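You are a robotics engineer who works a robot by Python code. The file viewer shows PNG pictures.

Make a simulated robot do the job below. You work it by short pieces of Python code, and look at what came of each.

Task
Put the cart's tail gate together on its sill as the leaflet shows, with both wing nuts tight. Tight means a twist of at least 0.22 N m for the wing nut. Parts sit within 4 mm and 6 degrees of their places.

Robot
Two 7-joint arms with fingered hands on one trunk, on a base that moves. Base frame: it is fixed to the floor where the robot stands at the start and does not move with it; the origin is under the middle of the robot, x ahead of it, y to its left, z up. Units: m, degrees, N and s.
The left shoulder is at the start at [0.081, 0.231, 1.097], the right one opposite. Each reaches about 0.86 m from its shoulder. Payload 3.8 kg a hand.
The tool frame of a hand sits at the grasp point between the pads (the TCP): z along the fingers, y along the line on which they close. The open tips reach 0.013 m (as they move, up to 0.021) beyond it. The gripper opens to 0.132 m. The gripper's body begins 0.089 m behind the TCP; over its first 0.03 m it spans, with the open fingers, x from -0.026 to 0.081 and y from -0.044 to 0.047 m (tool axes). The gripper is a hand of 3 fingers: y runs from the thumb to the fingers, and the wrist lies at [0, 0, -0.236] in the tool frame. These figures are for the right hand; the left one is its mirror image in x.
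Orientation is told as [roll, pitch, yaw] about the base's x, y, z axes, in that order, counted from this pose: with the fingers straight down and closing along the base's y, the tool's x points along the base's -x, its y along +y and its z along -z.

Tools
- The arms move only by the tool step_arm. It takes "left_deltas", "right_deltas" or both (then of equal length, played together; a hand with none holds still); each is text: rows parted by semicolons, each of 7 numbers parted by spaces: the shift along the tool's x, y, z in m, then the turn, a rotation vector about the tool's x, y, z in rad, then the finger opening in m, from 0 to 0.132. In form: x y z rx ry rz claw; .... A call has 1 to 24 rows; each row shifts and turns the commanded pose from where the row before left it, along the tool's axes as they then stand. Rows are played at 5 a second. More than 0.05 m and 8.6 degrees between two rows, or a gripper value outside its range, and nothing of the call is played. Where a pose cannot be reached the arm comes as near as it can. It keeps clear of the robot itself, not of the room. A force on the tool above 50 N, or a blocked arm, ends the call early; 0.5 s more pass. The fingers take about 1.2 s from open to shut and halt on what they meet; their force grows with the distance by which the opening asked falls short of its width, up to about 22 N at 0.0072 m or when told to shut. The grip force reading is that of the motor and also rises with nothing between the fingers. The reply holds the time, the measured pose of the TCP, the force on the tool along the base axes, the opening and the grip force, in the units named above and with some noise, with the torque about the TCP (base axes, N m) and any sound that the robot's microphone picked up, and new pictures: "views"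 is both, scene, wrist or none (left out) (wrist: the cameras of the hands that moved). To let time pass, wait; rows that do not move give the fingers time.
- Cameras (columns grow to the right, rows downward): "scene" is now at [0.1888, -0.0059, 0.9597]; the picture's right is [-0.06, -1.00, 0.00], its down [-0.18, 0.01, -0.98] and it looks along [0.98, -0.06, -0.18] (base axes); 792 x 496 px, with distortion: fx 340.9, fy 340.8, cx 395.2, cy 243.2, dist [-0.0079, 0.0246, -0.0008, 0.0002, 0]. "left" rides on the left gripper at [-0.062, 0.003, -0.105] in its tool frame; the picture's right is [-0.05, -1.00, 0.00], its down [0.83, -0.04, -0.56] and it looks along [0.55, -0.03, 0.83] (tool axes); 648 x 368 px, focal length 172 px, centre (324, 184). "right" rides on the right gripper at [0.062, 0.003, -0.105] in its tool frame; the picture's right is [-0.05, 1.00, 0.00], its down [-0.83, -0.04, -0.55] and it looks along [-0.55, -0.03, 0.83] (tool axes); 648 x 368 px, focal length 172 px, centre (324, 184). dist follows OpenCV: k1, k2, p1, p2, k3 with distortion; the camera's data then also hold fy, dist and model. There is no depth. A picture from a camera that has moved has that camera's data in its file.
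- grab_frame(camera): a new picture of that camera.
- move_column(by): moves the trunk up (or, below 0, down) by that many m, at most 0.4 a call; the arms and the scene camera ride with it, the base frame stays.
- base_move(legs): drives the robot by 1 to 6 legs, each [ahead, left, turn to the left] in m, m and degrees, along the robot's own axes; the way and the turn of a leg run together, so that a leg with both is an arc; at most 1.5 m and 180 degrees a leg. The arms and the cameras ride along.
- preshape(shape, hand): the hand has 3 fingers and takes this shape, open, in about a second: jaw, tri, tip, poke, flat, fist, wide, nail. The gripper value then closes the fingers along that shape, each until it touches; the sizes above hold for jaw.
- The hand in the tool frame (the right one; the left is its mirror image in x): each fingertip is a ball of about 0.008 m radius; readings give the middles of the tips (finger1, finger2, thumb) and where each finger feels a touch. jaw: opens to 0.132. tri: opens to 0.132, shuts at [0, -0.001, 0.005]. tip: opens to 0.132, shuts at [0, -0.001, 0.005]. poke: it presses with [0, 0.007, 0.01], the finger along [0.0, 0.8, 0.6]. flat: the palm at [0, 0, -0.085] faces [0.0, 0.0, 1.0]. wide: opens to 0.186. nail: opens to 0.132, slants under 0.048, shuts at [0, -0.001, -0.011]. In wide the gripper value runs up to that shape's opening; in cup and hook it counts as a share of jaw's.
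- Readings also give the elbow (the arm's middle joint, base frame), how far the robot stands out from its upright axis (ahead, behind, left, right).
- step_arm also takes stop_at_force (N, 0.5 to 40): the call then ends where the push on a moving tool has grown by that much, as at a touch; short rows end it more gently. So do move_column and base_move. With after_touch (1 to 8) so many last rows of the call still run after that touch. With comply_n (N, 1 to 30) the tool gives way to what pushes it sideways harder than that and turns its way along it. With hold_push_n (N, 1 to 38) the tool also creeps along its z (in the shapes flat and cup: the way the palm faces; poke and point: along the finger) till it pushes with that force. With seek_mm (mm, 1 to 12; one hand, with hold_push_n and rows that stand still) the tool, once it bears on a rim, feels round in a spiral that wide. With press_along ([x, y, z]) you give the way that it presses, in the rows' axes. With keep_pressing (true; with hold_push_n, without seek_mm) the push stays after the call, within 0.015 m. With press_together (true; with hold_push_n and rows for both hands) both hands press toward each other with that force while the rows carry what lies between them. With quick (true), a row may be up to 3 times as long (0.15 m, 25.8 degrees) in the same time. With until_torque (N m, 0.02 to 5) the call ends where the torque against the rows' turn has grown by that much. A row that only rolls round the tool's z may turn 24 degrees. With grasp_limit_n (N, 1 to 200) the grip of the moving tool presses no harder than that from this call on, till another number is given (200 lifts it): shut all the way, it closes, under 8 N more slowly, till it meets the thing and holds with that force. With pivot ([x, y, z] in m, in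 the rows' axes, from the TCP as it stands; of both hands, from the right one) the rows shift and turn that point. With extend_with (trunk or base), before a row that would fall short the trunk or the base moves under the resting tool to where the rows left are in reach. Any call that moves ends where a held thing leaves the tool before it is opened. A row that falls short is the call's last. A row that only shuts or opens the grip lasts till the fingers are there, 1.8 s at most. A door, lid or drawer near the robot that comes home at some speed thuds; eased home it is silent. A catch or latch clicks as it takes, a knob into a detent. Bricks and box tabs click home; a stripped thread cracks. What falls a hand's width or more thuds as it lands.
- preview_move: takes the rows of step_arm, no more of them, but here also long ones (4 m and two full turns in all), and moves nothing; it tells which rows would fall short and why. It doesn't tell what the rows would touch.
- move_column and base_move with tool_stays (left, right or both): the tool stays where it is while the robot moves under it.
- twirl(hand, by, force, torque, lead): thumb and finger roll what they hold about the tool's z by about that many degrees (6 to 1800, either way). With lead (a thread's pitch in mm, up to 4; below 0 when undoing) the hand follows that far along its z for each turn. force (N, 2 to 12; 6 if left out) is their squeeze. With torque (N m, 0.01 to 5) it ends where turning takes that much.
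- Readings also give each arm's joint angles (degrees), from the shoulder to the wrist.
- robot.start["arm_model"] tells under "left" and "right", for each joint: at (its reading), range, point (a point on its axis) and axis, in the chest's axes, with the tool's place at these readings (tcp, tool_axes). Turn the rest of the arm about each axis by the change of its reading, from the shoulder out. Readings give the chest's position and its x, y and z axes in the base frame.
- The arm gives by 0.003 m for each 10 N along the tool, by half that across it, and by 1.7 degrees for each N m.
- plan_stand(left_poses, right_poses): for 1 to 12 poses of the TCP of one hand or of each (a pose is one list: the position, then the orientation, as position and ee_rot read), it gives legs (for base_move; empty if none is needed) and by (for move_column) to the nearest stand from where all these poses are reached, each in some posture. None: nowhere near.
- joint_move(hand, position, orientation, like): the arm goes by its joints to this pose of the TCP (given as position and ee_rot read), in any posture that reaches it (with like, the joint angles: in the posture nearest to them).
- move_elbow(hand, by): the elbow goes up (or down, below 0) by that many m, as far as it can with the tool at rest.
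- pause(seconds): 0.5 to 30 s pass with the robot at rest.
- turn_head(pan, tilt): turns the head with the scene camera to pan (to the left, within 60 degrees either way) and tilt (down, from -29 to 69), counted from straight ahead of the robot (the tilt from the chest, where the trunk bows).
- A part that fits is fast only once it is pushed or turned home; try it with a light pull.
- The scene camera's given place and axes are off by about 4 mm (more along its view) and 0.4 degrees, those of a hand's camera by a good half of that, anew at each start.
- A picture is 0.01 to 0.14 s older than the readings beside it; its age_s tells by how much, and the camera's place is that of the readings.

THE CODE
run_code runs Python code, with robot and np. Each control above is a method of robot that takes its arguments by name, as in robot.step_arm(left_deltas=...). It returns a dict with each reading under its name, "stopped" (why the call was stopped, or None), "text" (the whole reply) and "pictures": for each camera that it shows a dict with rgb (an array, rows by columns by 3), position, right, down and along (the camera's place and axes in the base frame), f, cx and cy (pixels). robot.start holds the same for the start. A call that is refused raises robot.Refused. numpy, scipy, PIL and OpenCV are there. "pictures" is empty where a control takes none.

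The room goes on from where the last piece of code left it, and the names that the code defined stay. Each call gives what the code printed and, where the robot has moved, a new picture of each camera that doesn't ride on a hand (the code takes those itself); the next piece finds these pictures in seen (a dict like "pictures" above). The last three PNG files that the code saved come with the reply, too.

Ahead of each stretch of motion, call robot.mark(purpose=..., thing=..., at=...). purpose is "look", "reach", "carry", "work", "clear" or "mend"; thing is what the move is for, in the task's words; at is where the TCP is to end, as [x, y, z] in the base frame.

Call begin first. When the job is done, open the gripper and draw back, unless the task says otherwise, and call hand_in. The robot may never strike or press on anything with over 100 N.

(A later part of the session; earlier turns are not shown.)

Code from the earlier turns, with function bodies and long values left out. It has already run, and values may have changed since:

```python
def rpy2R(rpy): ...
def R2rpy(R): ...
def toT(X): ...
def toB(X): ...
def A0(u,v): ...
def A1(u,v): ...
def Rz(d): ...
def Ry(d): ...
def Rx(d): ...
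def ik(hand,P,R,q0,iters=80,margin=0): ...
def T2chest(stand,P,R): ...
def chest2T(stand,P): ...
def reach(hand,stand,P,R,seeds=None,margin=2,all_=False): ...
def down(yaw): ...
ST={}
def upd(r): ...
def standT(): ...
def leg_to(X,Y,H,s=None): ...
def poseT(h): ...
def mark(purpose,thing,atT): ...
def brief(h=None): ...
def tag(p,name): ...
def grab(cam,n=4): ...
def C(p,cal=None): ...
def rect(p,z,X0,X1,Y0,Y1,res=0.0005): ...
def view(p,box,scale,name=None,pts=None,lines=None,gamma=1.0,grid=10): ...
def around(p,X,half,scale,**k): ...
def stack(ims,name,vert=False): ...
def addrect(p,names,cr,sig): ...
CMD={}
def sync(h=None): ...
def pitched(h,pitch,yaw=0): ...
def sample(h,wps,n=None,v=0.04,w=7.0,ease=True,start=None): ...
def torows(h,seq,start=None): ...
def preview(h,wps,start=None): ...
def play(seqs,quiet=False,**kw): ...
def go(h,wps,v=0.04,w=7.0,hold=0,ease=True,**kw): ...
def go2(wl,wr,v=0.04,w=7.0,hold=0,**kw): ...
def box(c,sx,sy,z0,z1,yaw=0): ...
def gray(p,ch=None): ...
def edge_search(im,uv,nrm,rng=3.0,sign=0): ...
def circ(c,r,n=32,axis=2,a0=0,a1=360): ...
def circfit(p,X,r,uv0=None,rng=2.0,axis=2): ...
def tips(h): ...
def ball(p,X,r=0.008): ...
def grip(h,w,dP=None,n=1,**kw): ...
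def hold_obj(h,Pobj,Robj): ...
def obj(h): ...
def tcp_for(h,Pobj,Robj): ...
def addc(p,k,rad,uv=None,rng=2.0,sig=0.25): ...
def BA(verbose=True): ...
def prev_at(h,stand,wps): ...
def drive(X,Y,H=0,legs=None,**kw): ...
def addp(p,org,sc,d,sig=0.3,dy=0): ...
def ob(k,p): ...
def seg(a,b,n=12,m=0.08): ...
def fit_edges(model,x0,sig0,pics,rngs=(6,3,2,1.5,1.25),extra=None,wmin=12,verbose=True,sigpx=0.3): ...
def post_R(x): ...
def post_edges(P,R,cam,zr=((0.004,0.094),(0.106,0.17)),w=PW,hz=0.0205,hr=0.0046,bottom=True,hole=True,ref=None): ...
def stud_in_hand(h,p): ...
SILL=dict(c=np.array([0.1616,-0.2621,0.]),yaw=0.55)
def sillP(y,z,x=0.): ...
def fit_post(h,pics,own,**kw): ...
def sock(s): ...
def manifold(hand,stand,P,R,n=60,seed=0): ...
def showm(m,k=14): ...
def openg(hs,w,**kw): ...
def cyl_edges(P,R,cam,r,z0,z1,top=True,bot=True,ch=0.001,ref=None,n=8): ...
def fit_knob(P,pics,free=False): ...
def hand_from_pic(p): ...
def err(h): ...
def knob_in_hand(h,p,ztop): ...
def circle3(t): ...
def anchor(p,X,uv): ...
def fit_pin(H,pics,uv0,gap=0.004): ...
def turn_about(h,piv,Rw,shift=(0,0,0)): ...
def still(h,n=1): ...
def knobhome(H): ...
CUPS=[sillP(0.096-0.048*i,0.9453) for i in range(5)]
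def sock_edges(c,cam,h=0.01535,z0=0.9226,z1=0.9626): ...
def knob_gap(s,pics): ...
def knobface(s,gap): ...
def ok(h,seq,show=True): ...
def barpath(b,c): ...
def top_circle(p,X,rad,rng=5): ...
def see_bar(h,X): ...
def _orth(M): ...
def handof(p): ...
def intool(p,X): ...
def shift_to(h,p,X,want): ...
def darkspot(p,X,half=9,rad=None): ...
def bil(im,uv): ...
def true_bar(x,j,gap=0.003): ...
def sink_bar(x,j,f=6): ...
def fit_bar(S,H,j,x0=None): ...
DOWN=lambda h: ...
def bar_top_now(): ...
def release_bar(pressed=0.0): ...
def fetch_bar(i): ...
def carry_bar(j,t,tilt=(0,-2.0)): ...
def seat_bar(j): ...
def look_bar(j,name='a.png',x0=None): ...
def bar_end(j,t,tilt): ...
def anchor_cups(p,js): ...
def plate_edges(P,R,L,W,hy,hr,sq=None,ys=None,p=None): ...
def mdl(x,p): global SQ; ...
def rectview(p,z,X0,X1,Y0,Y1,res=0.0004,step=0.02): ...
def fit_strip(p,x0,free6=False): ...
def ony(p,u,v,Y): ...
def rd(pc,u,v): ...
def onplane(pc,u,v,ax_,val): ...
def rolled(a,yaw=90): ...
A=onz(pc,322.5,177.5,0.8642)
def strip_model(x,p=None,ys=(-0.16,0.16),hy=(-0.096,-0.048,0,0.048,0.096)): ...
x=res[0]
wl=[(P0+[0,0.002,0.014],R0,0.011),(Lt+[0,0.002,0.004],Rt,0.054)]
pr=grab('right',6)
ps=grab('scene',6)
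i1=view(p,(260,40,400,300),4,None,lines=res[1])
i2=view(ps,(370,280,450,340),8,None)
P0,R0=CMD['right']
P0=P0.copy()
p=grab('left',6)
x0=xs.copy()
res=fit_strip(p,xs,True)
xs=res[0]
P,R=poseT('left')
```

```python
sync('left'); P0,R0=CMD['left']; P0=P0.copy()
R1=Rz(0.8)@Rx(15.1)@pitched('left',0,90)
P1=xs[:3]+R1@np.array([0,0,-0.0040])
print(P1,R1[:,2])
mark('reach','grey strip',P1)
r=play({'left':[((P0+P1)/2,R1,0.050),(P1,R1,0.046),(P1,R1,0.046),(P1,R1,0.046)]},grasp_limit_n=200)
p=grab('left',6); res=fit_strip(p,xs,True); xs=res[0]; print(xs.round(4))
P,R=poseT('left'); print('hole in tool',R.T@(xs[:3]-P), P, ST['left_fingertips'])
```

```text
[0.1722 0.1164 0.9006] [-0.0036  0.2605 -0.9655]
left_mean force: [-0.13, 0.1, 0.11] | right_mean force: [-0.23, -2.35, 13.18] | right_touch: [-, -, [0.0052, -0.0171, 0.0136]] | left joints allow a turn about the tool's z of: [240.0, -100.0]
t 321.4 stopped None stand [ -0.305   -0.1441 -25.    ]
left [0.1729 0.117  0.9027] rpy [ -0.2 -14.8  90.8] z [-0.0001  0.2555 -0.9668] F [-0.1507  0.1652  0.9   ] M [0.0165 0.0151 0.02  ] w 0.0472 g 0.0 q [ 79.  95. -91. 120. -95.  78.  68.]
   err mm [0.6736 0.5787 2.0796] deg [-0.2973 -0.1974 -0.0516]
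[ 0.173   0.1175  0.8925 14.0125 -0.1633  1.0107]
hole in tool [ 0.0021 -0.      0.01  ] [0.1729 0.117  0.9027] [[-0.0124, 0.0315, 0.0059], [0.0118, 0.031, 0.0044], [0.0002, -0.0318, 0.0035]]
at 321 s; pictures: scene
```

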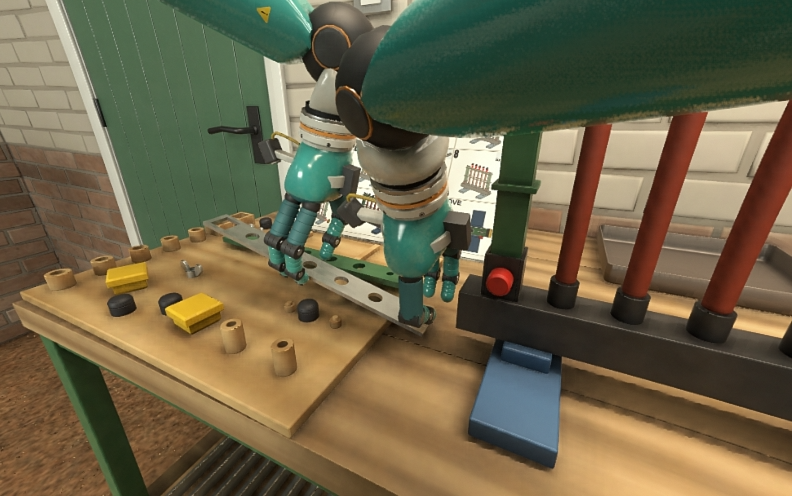

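```python
p=grab('left',8); res=fit_strip(p,xs,True); xs=res[0]; print(xs.round(4))
def strip_in_tool(p,xs):
    Ph,Rh=handof(p)
    return Ph,Rh
P,R=poseT('left'); e=R.T@(xs[:3]-P); print('hole in tool',e)
P0,R0=CMD['left']; P0=P0.copy()
R1=Rz(0.9)@Rx(14.2)@pitched('left',0,90)
d=R@(e-np.array([0,0,0.0045]))
print(d)
P1=P0+0.85*d
r=play({'left':[(P0+0.5*d,R1,0.046),(P1,R1,0.046),(P1,R1,0.046),(P1,R1,0.046)]})
p=grab('left',8); res=fit_strip(p,xs,True); xs=res[0]; print(xs.round(4))
P,R=poseT('left'); print('hole in tool',R.T@(xs[:3]-P), P, ST['left_fingertips'])
ps=grab('scene',6)
i1=view(p,(240,100,420,300),4,None,lines=res[1]); i2=view(ps,(255,225,355,305),8,None); stack([i1,i2],'a.png')
```

```text
[ 0.173   0.1175  0.8925 14.006  -0.2188  1.0125]
hole in tool [ 0.0021 -0.      0.01  ]
[ 0.0001 -0.0006 -0.0059]
left_mean force: [0.13, 0.33, 0.04] | right_mean force: [-0.11, -2.15, 13.01] | right_touch: [-, -, [0.0045, -0.017, 0.0137]] | left joints allow a turn about the tool's z of: [240.0, -100.0]
t 322.3 stopped None stand [ -0.305   -0.1441 -25.    ]
left [0.1726 0.1174 0.8981] rpy [  0.  -14.1  90.6] z [-0.0026  0.2436 -0.9699] F [-0.6318  0.0291  0.2   ] M [-0.0069 -0.0123  0.01  ] w 0.0472 g 0.0 q [ 78.  95. -91. 119. -95.  77.  68.]
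   err mm [0.3771 1.5773 2.4855] deg [-0.1    -0.0013 -0.3   ]
[ 0.1702  0.1173  0.894  13.9833 -0.7714  0.9516]
hole in tool [0.0011 0.0024 0.0039] [0.1726 0.1174 0.8981] [[-0.0124, 0.0315, 0.0059], [0.0118, 0.031, 0.0044], [0.0002, -0.0318, 0.0035]]
at 322 s; pictures: scene, a.png
```

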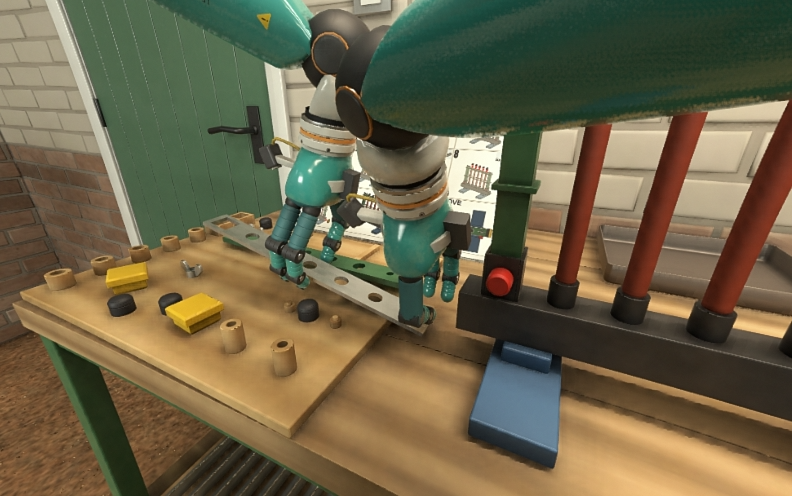

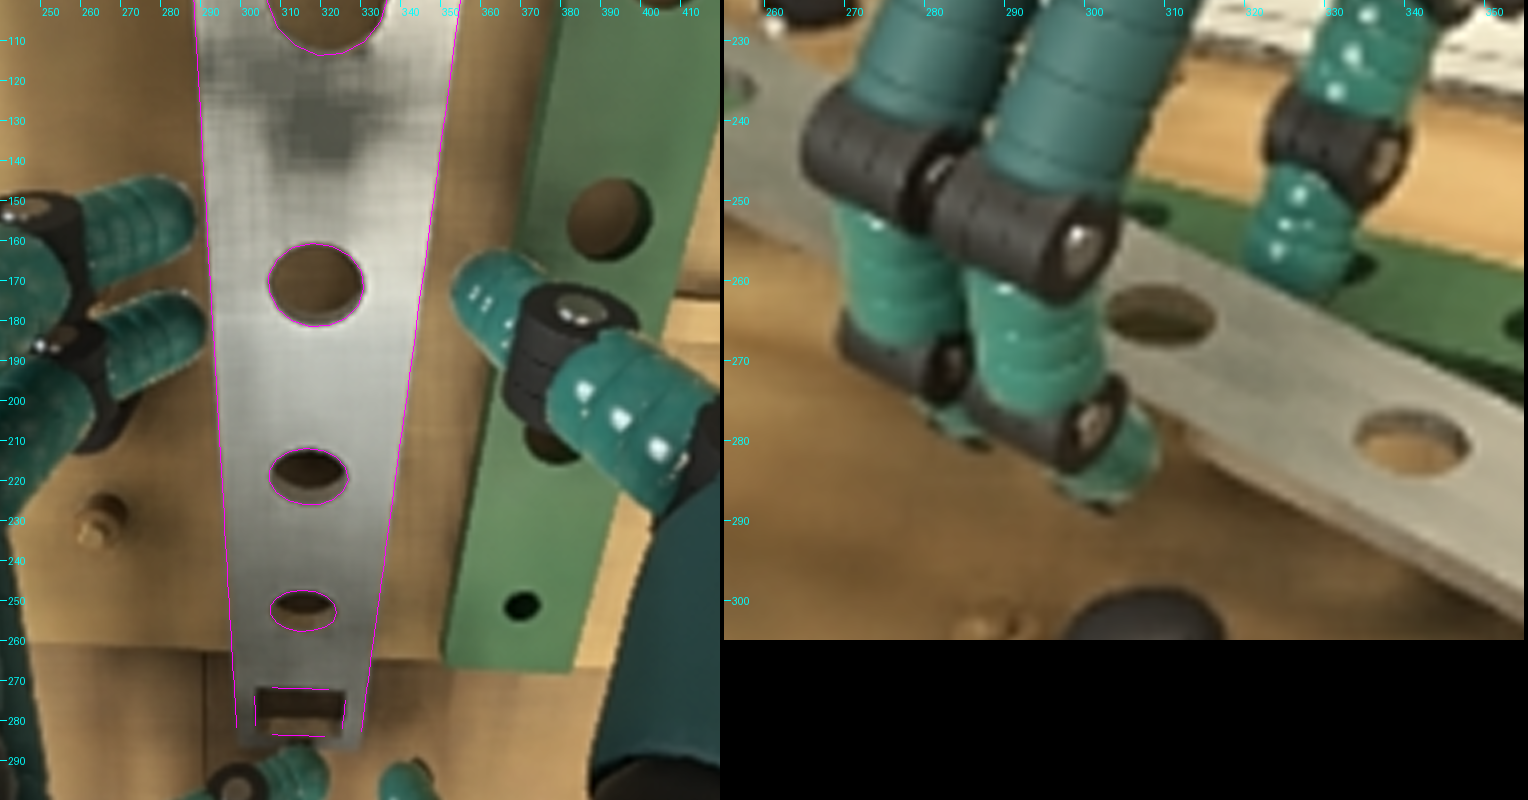

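```python
P0,R0=CMD['left']; P0=P0.copy()
P1=P0+[-0.0015,0,0]
ST['left_touch']=None
r=play({'left':[(P1,R0,0.040),(P1,R0,0.0),(P1,R0,0.0),(P1,R0,0.0),(P1,R0,0.0)]})
print(ST['left_fingertips'],ST['left_touch'],ST['right_mean force'])
p=grab('left',8); res=fit_strip(p,xs,True); xs=res[0]; print(xs.round(4))
P,R=poseT('left'); print('hole in tool',R.T@(xs[:3]-P), P)
view(p,(240,100,420,300),4,'a.png',lines=res[1])
```

```text
left_mean force: [-0.31, 0.13, 0.2] | left_touch: [[-0.0123, 0.0186, 0.0044], [0.0111, 0.0185, 0.005], [-0.0002, -0.0187, 0.0039]] | right_mean force: [-0.23, -2.26, 13.66] | right_touch: [-, -, [0.0055, -0.0165, 0.0144]] | left joints allow a turn about the tool's z of: [240.0, -100.0]
t 324.0 stopped None stand [ -0.305   -0.1441 -25.    ]
left [0.1715 0.115  0.8971] rpy [ -0.  -14.1  90.7] z [-0.003   0.2436 -0.9699] F [ 0.4393 -0.0835  0.2   ] M [0.033  0.0301 0.03  ] w 0.0321 g 22.7 q [ 78.  95. -91. 119. -95.  77.  68.]
   err mm [ 0.6897 -0.8373  1.4855] deg [-0.1    -0.0014 -0.2   ]
[[-0.0129, 0.0252, 0.0051], [0.0122, 0.0235, 0.0046], [-0.0001, -0.0251, 0.0042]] [[-0.0123, 0.0186, 0.0044], [0.0111, 0.0185, 0.005], [-0.0002, -0.0187, 0.0039]] [-0.23, -2.26, 13.66]
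[ 0.171   0.1166  0.8939 13.9582 -0.9915  0.8057]
hole in tool [-0.0008  0.0005  0.0035] [0.1715 0.115  0.8971]
at 324 s; pictures: scene, a.png
```

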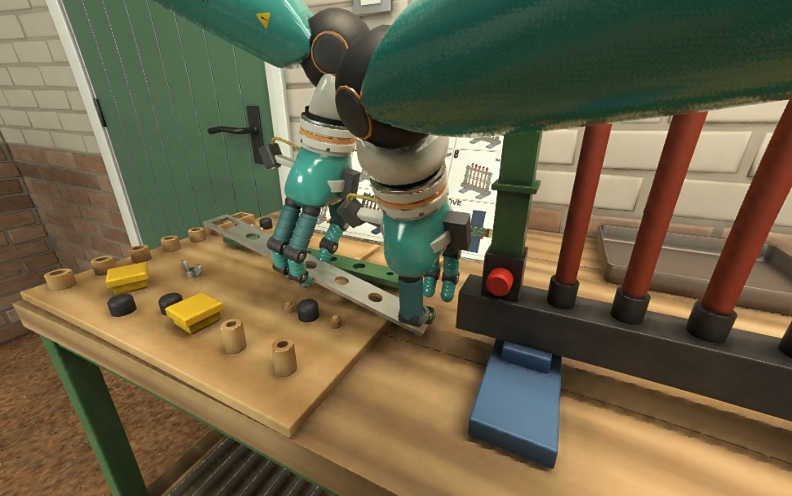

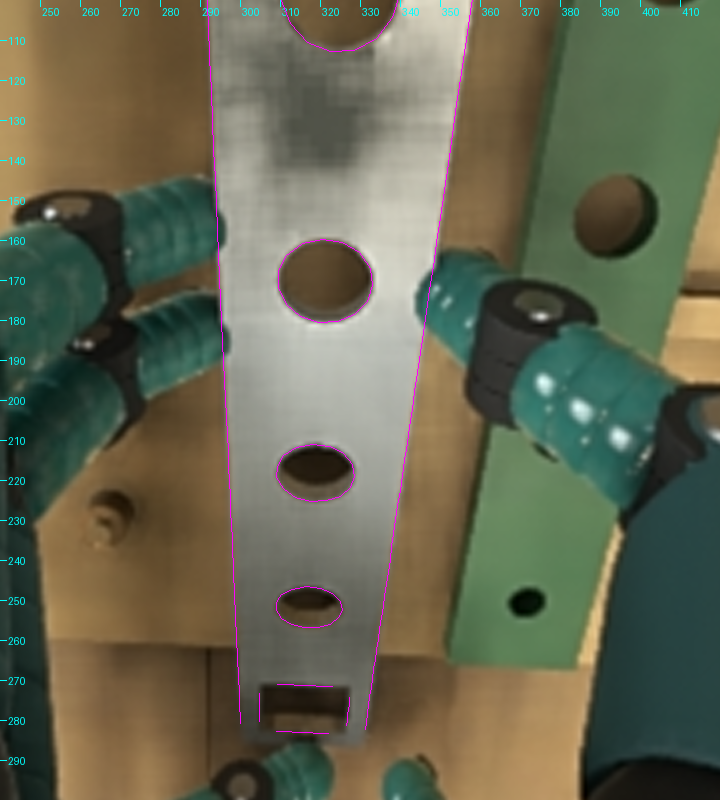

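```python
sync('right'); Pr,Rr=CMD['right']; Pr=Pr.copy()
P0,R0=CMD['left']; P0=P0.copy()
mark('clear','grey strip',[-0.03,-0.58,1.07])
sr=[(Pr+[0,0,0.004],Rr,0.015),(Pr+[0,0,0.010],Rr,0.015)]+sample('right',[(Pr+[-0.03,0,0.035],Rr,0.015),(np.array([0.05,-0.075,0.975]),rolled(25,75),0.02),(np.array([0.01,-0.32,1.03]),rolled(25,30),0.03),(np.array([-0.02,-0.57,1.07]),rolled(20,10),0.04)],v=0.04,start=(Pr+[0,0,0.010],Rr,0.015)) if False else None
wr=[(Pr+[0,0,0.012],Rr,0.015),(Pr+[-0.035,0,0.04],Rr,0.015),(np.array([0.05,-0.075,0.975]),rolled(25,75),0.02),(np.array([0.01,-0.32,1.03]),rolled(25,25),0.03),(np.array([-0.02,-0.57,1.07]),rolled(20,0),0.04)]
preview('right',[(a,b) for a,b,c in wr])
sr=sample('right',wr); print(len(sr)); print(np.array([s[0] for s in sr]).round(3)[:8])
```

```text
every row is in reach
right fingertips at the last pose, as now bent (base frame): [[0.337, -0.636, 1.066], [0.315, -0.63, 1.058], [0.334, -0.603, 1.063]]
18
[[ 0.186 -0.042  0.894]
 [ 0.152 -0.042  0.917]
 [ 0.111 -0.047  0.941]
 [ 0.07  -0.061  0.962]
 [ 0.048 -0.078  0.977]
 [ 0.038 -0.102  0.988]
 [ 0.031 -0.135  0.998]
 [ 0.026 -0.174  1.006]]
at 324 s; pictures: scene
```

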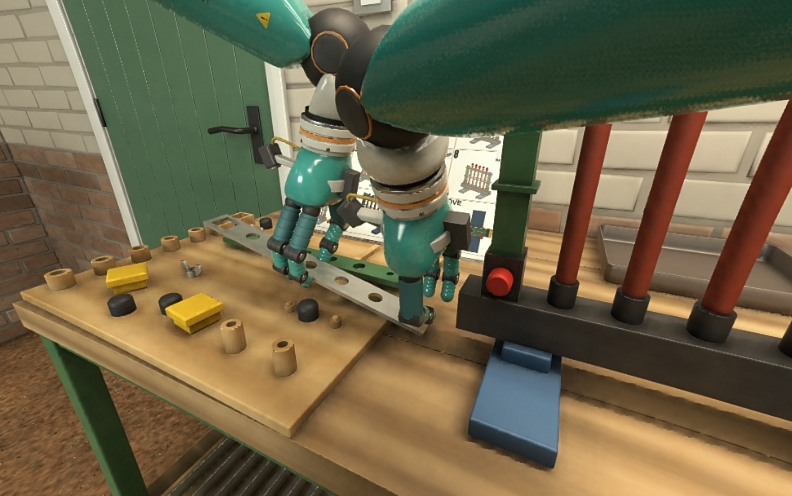

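```python
sr=[(Pr+[0,0,0.004],Rr,0.015),(Pr+[0,0,0.009],Rr,0.015)]+sr
from scipy.spatial.transform import Rotation as Rot, Slerp
Rl=pitched('left',0,90.55)
sl_=Slerp([0,1],Rot.from_matrix([R0,Rl]))
n=len(sr); k0=6
sl=[]
for i in range(n):
    t=np.clip((i-k0)/(n-3-k0),0,1); s=t*t*(3-2*t)
    sl.append((P0+[0,0,0.045*s],sl_(s).as_matrix(),0.0))
mark('carry','grey strip',[0.1616,-0.2621,1.16])
r=play({'left':sl,'right':sr})
print(ST['left_fingertips'],ST['left_touch'],ST['left_mean force'])
p=grab('left',8); P,R=poseT('left')
x0=np.r_[P+R@np.array([-0.0008,0.0005,0.0035]),0,0,0.6]
res=fit_strip(p,x0,True); xs=res[0]; res=fit_strip(p,xs,True); xs=res[0]; print(xs.round(4))
print('hole in tool',R.T@(xs[:3]-P), P)
view(p,(240,40,420,300),4,'a.png',lines=res[1])
```

```text
left_touch: [[-0.0118, 0.019, 0.0055], [0.0122, 0.0193, 0.0046], [-0.0003, -0.0192, 0.0043]] | left joints allow a turn about the tool's z of: [220.0, -110.0] | right joints allow a turn about the tool's z of: [50.0, -290.0]
t 329.0 stopped None stand [ -0.305   -0.1441 -25.    ]
left [0.1716 0.1146 0.9412] rpy [-0.2  0.2 90.4] z [ 0.0035 -0.0035 -1.    ] F [ 0.3558 -0.5229 -2.9   ] M [ 0.0192  0.0054 -0.02  ] w 0.0321 g 22.2 q [ 79. 107. -87. 120. -82.  69.  54.]
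   err mm [ 0.7986 -1.2222  0.5855] deg [-0.1983 -0.2017 -0.1497]
t 329.0 stopped None stand [ -0.305   -0.1441 -25.    ]
right [-0.0182 -0.567   1.067 ] rpy [   0.2   19.9 -179.7] z [ 0.3404 -0.0017 -0.9403] F [-1.2363 -0.0381 -0.3   ] M [0.0096 0.0027 0.03  ] w 0.0389 g 0.0 q [ 66.  80. -37. 120.  90. -87. 120.]
   err mm [ 1.7894  3.02   -3.    ] deg [-0.1883  0.0995  0.2318]
[[-0.0129, 0.0252, 0.0051], [0.0127, 0.0252, 0.0056], [-0.0001, -0.0251, 0.0042]] [[-0.0118, 0.019, 0.0055], [0.0122, 0.0193, 0.0046], [-0.0003, -0.0192, 0.0043]] [-0.31, 0.13, 0.2]
[ 0.1723  0.1177  0.9364 -1.251  -0.5561  0.4969]
hole in tool [-0.0031 -0.0008  0.0048] [0.1716 0.1146 0.9412]
at 329 s; pictures: scene, a.png
```

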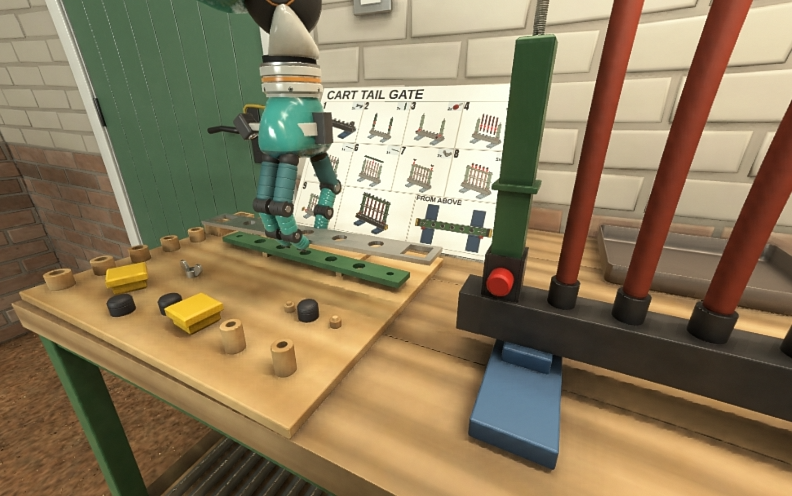

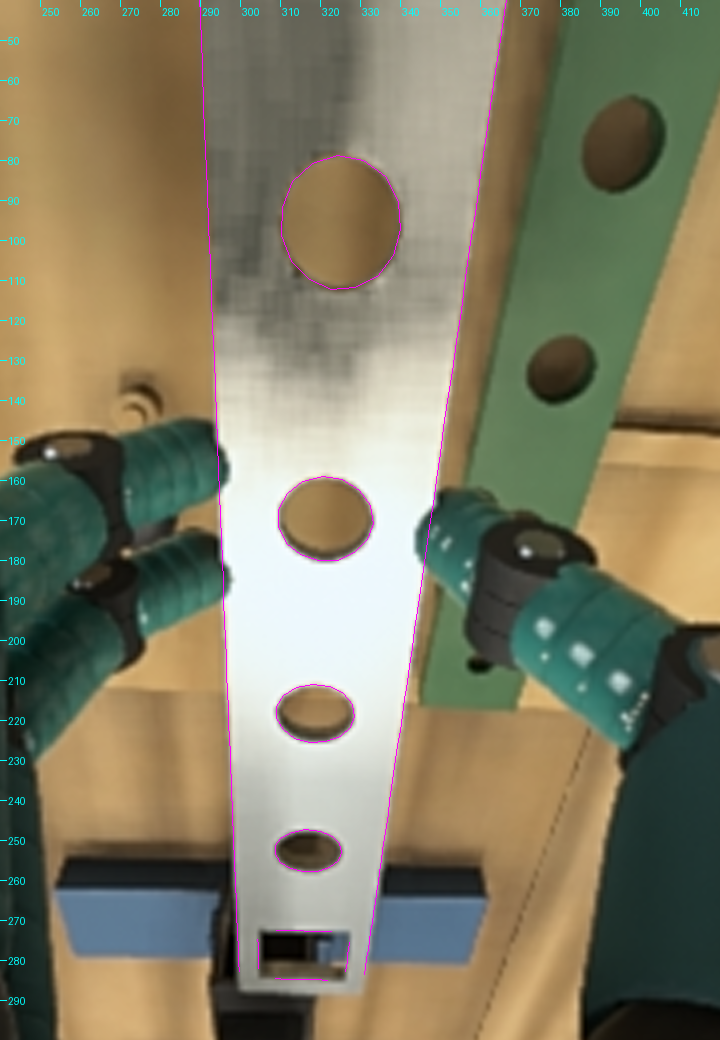

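```python
print(intool(p,xs[:3]))
sync('left'); P0,R0=CMD['left']; P0=P0.copy()
Rl=Rx(1.0)@pitched('left',0,90.5)
G=np.array([SILL[0],SILL[1]-0.002,1.172])
wl=[(np.array([0.170,0.118,1.05]),R0,0.0),(np.array([0.168,0.105,1.16]),Rl,0.0),(np.array([0.165,0.03,1.198]),Rl,0.0),(np.array([0.162,-0.18,1.195]),Rl,0.0),(G,Rl,0.0)]
preview('left',[(a,b) for a,b,c in wl])
s=sample('left',wl,v=0.03); A=np.array([q[0] for q in s]); print(A.round(3))
```

```text
[-0.0024 -0.0001  0.0047]
Traceback (most recent call last):
  File "code135", line 4, in <module>
    G=np.array([SILL[0],SILL[1]-0.002,1.172])
                ~~~~^^^
KeyError: 0
at 329 s; pictures: none, as the robot has not moved
```

```python
print(SILL, sillP(0,1.172), CUPS)
G=sillP(-0.002,1.172)
wl=[(np.array([0.170,0.118,1.05]),R0,0.0),(np.array([0.168,0.105,1.16]),Rl,0.0),(np.array([0.165,0.03,1.198]),Rl,0.0),(np.array([0.162,-0.18,1.195]),Rl,0.0),(G,Rl,0.0)]
preview('left',[(a,b) for a,b,c in wl])
s=sample('left',wl,v=0.03); A=np.array([q[0] for q in s]); print(A.round(3))
```

```text
{'c': array([ 0.1616, -0.2621,  0.    ]), 'yaw': 0.55} [ 0.1616 -0.2621  1.172 ] [array([ 0.1607, -0.1661,  0.9453]), array([ 0.1611, -0.2141,  0.9453]), array([ 0.1616, -0.2621,  0.9453]), array([ 0.1621, -0.3101,  0.9453]), array([ 0.1625, -0.3581,  0.9453])]
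every row is in reach
left fingertips at the last pose, as now bent (base frame): [[0.566, -0.354, 1.167], [0.56, -0.377, 1.167], [0.611, -0.379, 1.168]]
[[ 0.171  0.116  0.953]
 [ 0.171  0.117  0.981]
 [ 0.171  0.118  1.012]
 [ 0.17   0.118  1.042]
 [ 0.17   0.117  1.074]
 [ 0.169  0.115  1.108]
 [ 0.169  0.11   1.14 ]
 [ 0.168  0.104  1.163]
 [ 0.167  0.082  1.181]
 [ 0.166  0.049  1.195]
 [ 0.165  0.019  1.198]
 [ 0.164 -0.011  1.198]
 [ 0.164 -0.042  1.198]
 [ 0.163 -0.073  1.197]
 [ 0.163 -0.104  1.197]
 [ 0.162 -0.135  1.196]
 [ 0.162 -0.166  1.195]
 [ 0.162 -0.196  1.193]
 [ 0.162 -0.226  1.186]
 [ 0.162 -0.252  1.176]
 [ 0.162 -0.264  1.172]]
at 329 s; pictures: scene
```

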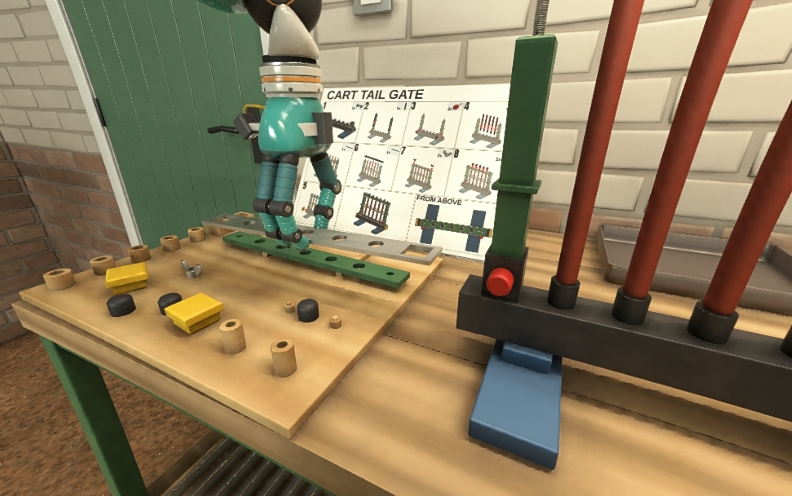

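```python
r=robot.turn_head(pan=22,tilt=10); upd(r)
G=sillP(-0.002,1.176)
wl[-1]=(G,Rl,0.0)
mark('carry','grey strip',G)
r=go('left',wl,v=0.03,hold=2)
print(ST['left_fingertips'],ST['left_touch'],ST['left_mean force'])
p=grab('left',8); P,R=poseT('left')
x0=np.r_[P+R@np.array([-0.0024,0.0,0.0047]),-0.3,0,0.6]
res=fit_strip(p,x0,True); xs=res[0]; res=fit_strip(p,xs,True); xs=res[0]; print(xs.round(4))
print('hole in tool',intool(p,xs[:3]), P)
view(p,(240,0,420,310),4,'a.png',lines=res[1])
```

```text
left_mean force: [0.07, -0.46, -3.64] | left_touch: [[-0.0124, 0.0186, 0.0054], [0.012, 0.0183, 0.0053], [-0.0006, -0.0189, 0.0039]] | right_mean force: [0.06, 0.27, 0.06] | left joints allow a turn about the tool's z of: [260.0, -90.0]
t 335.2 stopped None stand [ -0.305   -0.1441 -25.    ]
left [ 0.1634 -0.2638  1.1739] rpy [ 0.  -1.1 90.4] z [-0.0001  0.0192 -0.9998] F [ 0.3431 -0.1108 -3.9   ] M [-0.0289 -0.0082  0.    ] w 0.0322 g 22.2 q [115.  46. -75.  78. -68. 103.  84.]
   err mm [ 1.7754  0.323  -2.1   ] deg [ 0.1     0.0095 -0.0999]
[[-0.0112, 0.0244, 0.0051], [0.0122, 0.0239, 0.0053], [0.0003, -0.0241, 0.0045]] [[-0.0124, 0.0186, 0.0054], [0.012, 0.0183, 0.0053], [-0.0006, -0.0189, 0.0039]] [0.07, -0.46, -3.64]
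[ 0.1635 -0.2612  1.1685 -0.3842 -0.5196  0.3122]
hole in tool [-0.0022 -0.0002  0.005 ] [ 0.1634 -0.2638  1.1739]
at 335 s; pictures: scene, a.png
```

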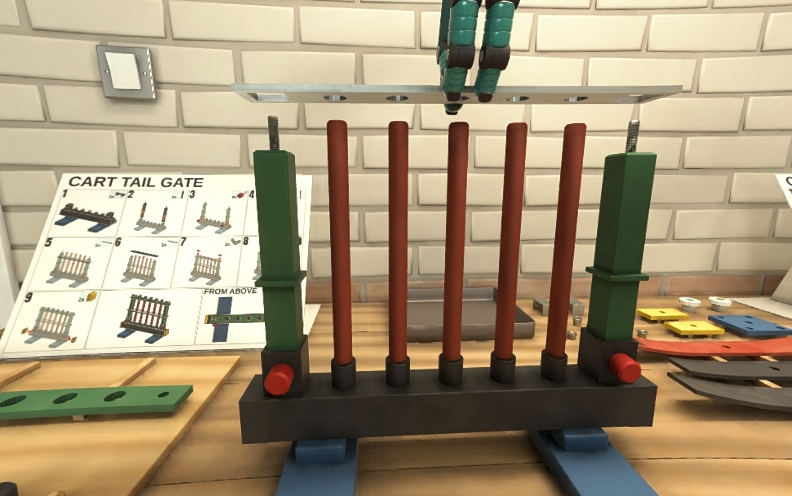

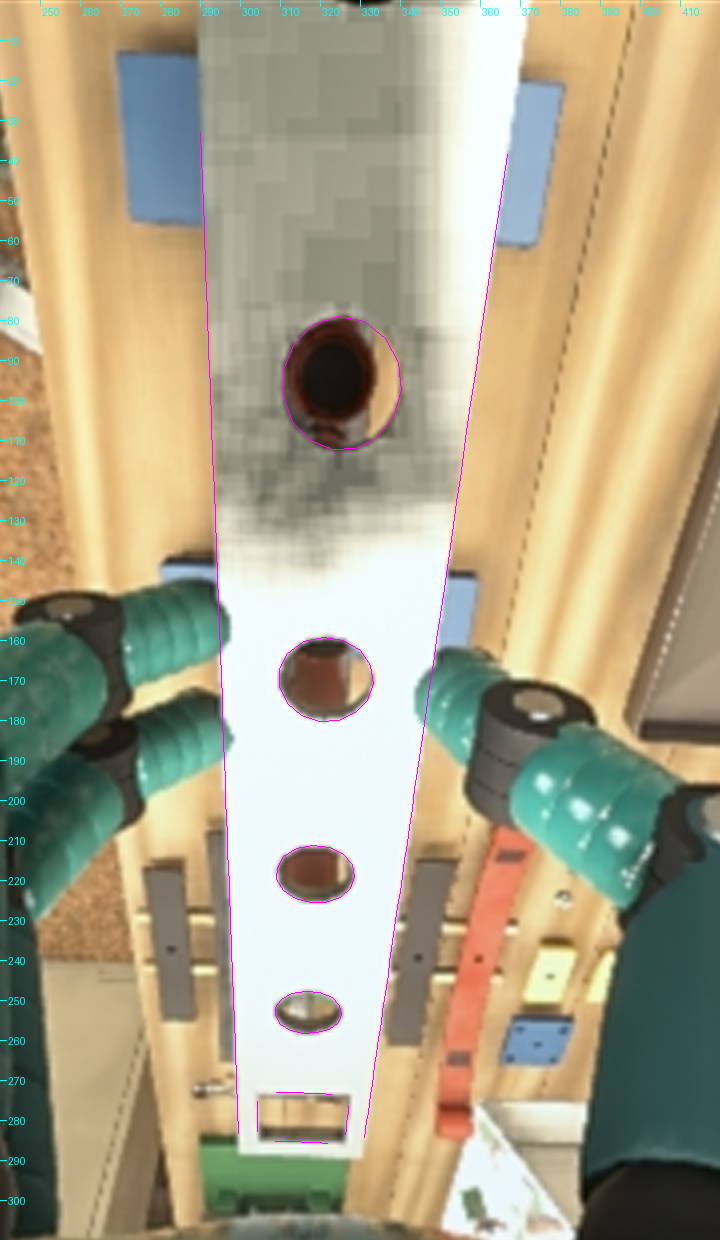

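```python
ps=grab('scene',10); pcs=C(ps); print(pcs['position'])
Rst=Rot.from_euler('xyz',xs[3:],degrees=True).as_matrix()
def strip_lines(c,Rst,dz=-0.0042):
    L=[]
    for y in (0.096,0.048,0,-0.048,-0.096):
        L.append(np.array([c+Rst@np.array([0.00865*np.cos(a),y+0.00865*np.sin(a),dz]) for a in np.linspace(0,2*np.pi,25)]))
    for y in (0.1455,-0.1455):
        L.append(np.array([c+Rst@np.array([a*0.0132,y+b*0.0132,dz]) for a,b in [(-1,-1),(1,-1),(1,1),(-1,1),(-1,-1)]]))
    L.append(np.array([c+Rst@np.array([a*0.019,b*0.1665,dz]) for a,b in [(-1,-1),(1,-1),(1,1),(-1,1),(-1,-1)]]))
    return L
def gate_lines(dz=0):
    L=[]
    for y in (0.096,0.048,0,-0.048,-0.096):
        L.append(circ(sillP(y,1.144+dz),0.008))
    for y in (0.1455,-0.1455):
        L.append(circ(sillP(y,1.147+dz),0.004))
        L.append(np.array([sillP(y+b*0.0125,1.1226+dz,a*0.0125) for a,b in [(-1,-1),(1,-1),(1,1),(-1,1),(-1,-1)]]))
    return L
LL=strip_lines(xs[:3],Rst)+gate_lines()
i1=view(ps,(225,75,460,170),7,None,lines=LL); i2=view(ps,(455,75,690,170),7,None,lines=LL); stack([i1,i2],'a.png',vert=True)
i1=view(p,(295,65,355,125),10,None,lines=gate_lines(),gamma=0.6); i2=view(p,(295,150,345,300),6,None,lines=gate_lines()); stack([i1,i2],'b.png')
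```

```text
[-0.1187 -0.1967  1.0986]
at 335 s; pictures: a.png, b.png
```

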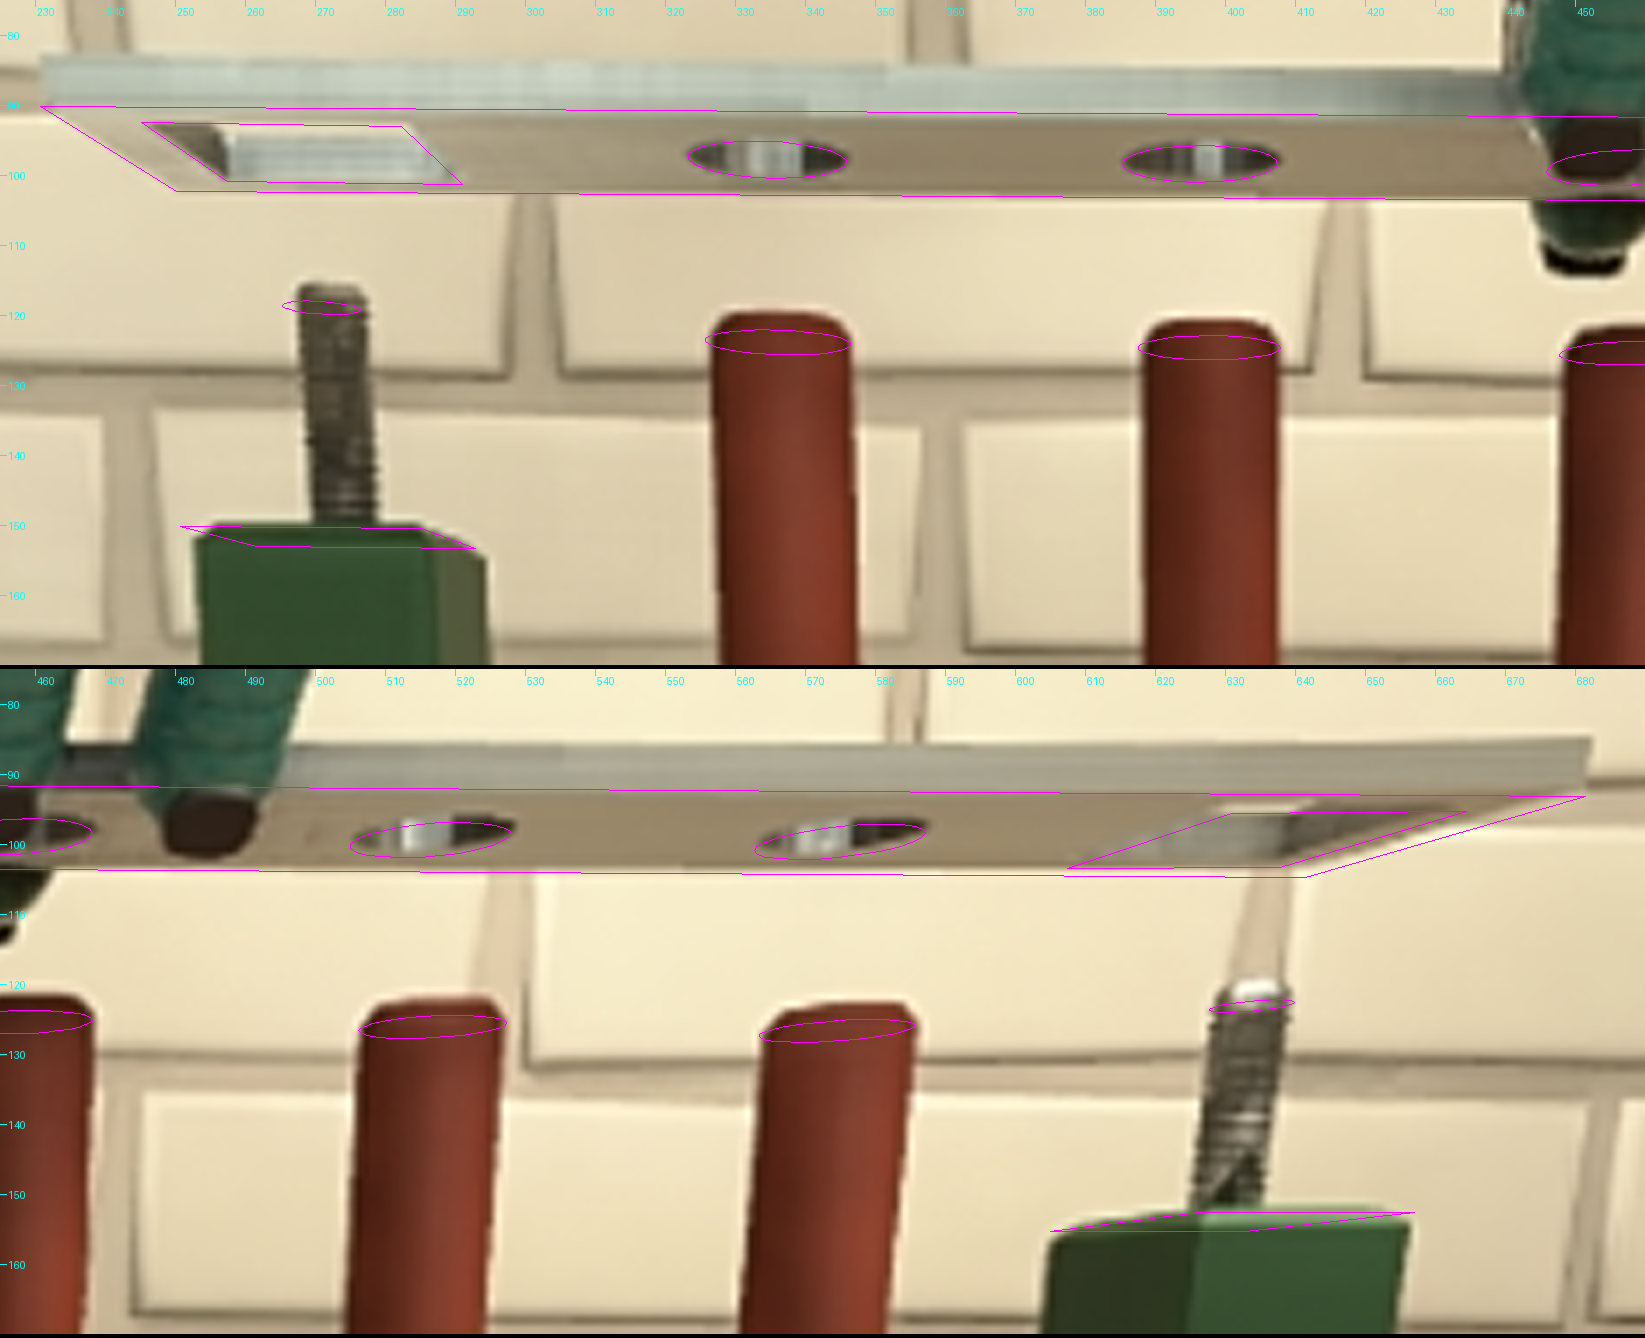

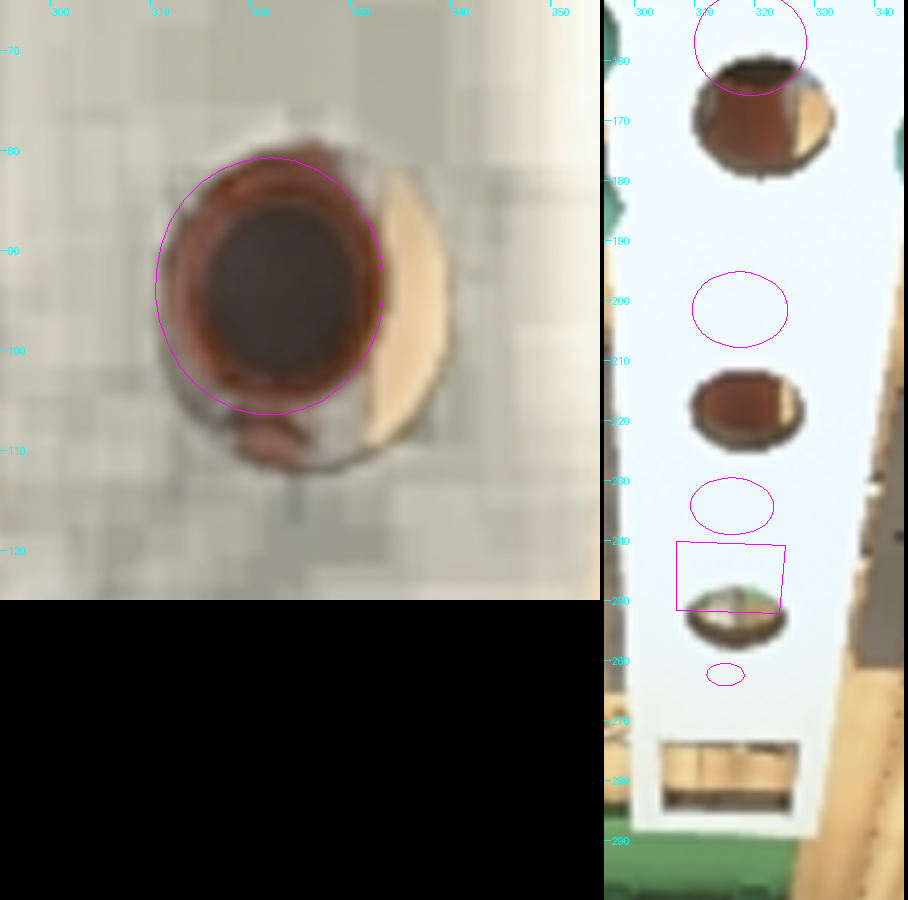

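```python
P0,R0=CMD['left']; P0=P0.copy()
R1=Rz(0.25)@Rx(0.35)@R0
d=np.array([-0.001,-0.0009,-0.014])
r=play({'left':[(P0+d*f,R1,0.0) for f in (0.3,0.65,0.9,1,1,1)]})
p=grab('left',10); P,R=poseT('left')
x0=xs.copy(); x0[:3]=P+R@np.array([-0.0022,0.0,0.005]); x0[3]+=0.35; x0[5]+=0.25
res=fit_strip(p,x0,True); xs=res[0]; res=fit_strip(p,xs,True); xs=res[0]; print(xs.round(4))
print('hole in tool',intool(p,xs[:3]), P)
ps=grab('scene',10)
Rst=Rot.from_euler('xyz',xs[3:],degrees=True).as_matrix()
def bar_sides(dz=0.002):
    L=[]
    for y in (0.096,0.048,0,-0.048,-0.096):
        for a in (-0.008,0.008): L.append(np.array([sillP(y,1.143+dz,a),sillP(y,1.11,a)]))
    return L
LL=strip_lines(xs[:3],Rst,-0.005)+gate_lines(0.002)
i1=view(ps,(225,85,460,170),7,None,lines=LL); i2=view(ps,(455,85,690,170),7,None,lines=LL); stack([i1,i2],'a.png',vert=True)
i1=view(p,(295,65,355,125),10,None,lines=gate_lines(0.002),gamma=0.6); i2=view(p,(295,150,345,230),10,None,lines=gate_lines(0.002)+bar_sides()); i3=view(p,(295,235,345,300),10,None,lines=gate_lines(0.002)+bar_sides()); stack([i1,i2,i3],'b.png')
```

```text
left_mean force: [0.0, 0.14, -3.76] | left_touch: [[-0.0117, 0.0189, 0.0046], [0.0123, 0.0192, 0.0056], [0.0001, -0.0191, 0.0045]] | right_mean force: [-0.06, -0.23, -0.61] | left joints allow a turn about the tool's z of: [260.0, -90.0]
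t 336.4 stopped None stand [ -0.305   -0.1441 -25.    ]
left [ 0.1612 -0.2638  1.163 ] rpy [-0.  -1.5 91. ] z [-0.0005  0.0262 -0.9997] F [-0.276  -0.4938 -4.4   ] M [-0.0247  0.0138  0.01  ] w 0.0322 g 22.2 q [114.  46. -76.  79. -69. 102.  86.]
   err mm [0.5914 1.2286 1.    ] deg [0.1499 0.0141 0.2502]
[ 0.1613 -0.2619  1.1575  0.0342 -0.9343  0.8631]
hole in tool [-0.0021 -0.0001  0.0051] [ 0.1612 -0.2638  1.163 ]
at 336 s; pictures: scene, a.png, b.png
```

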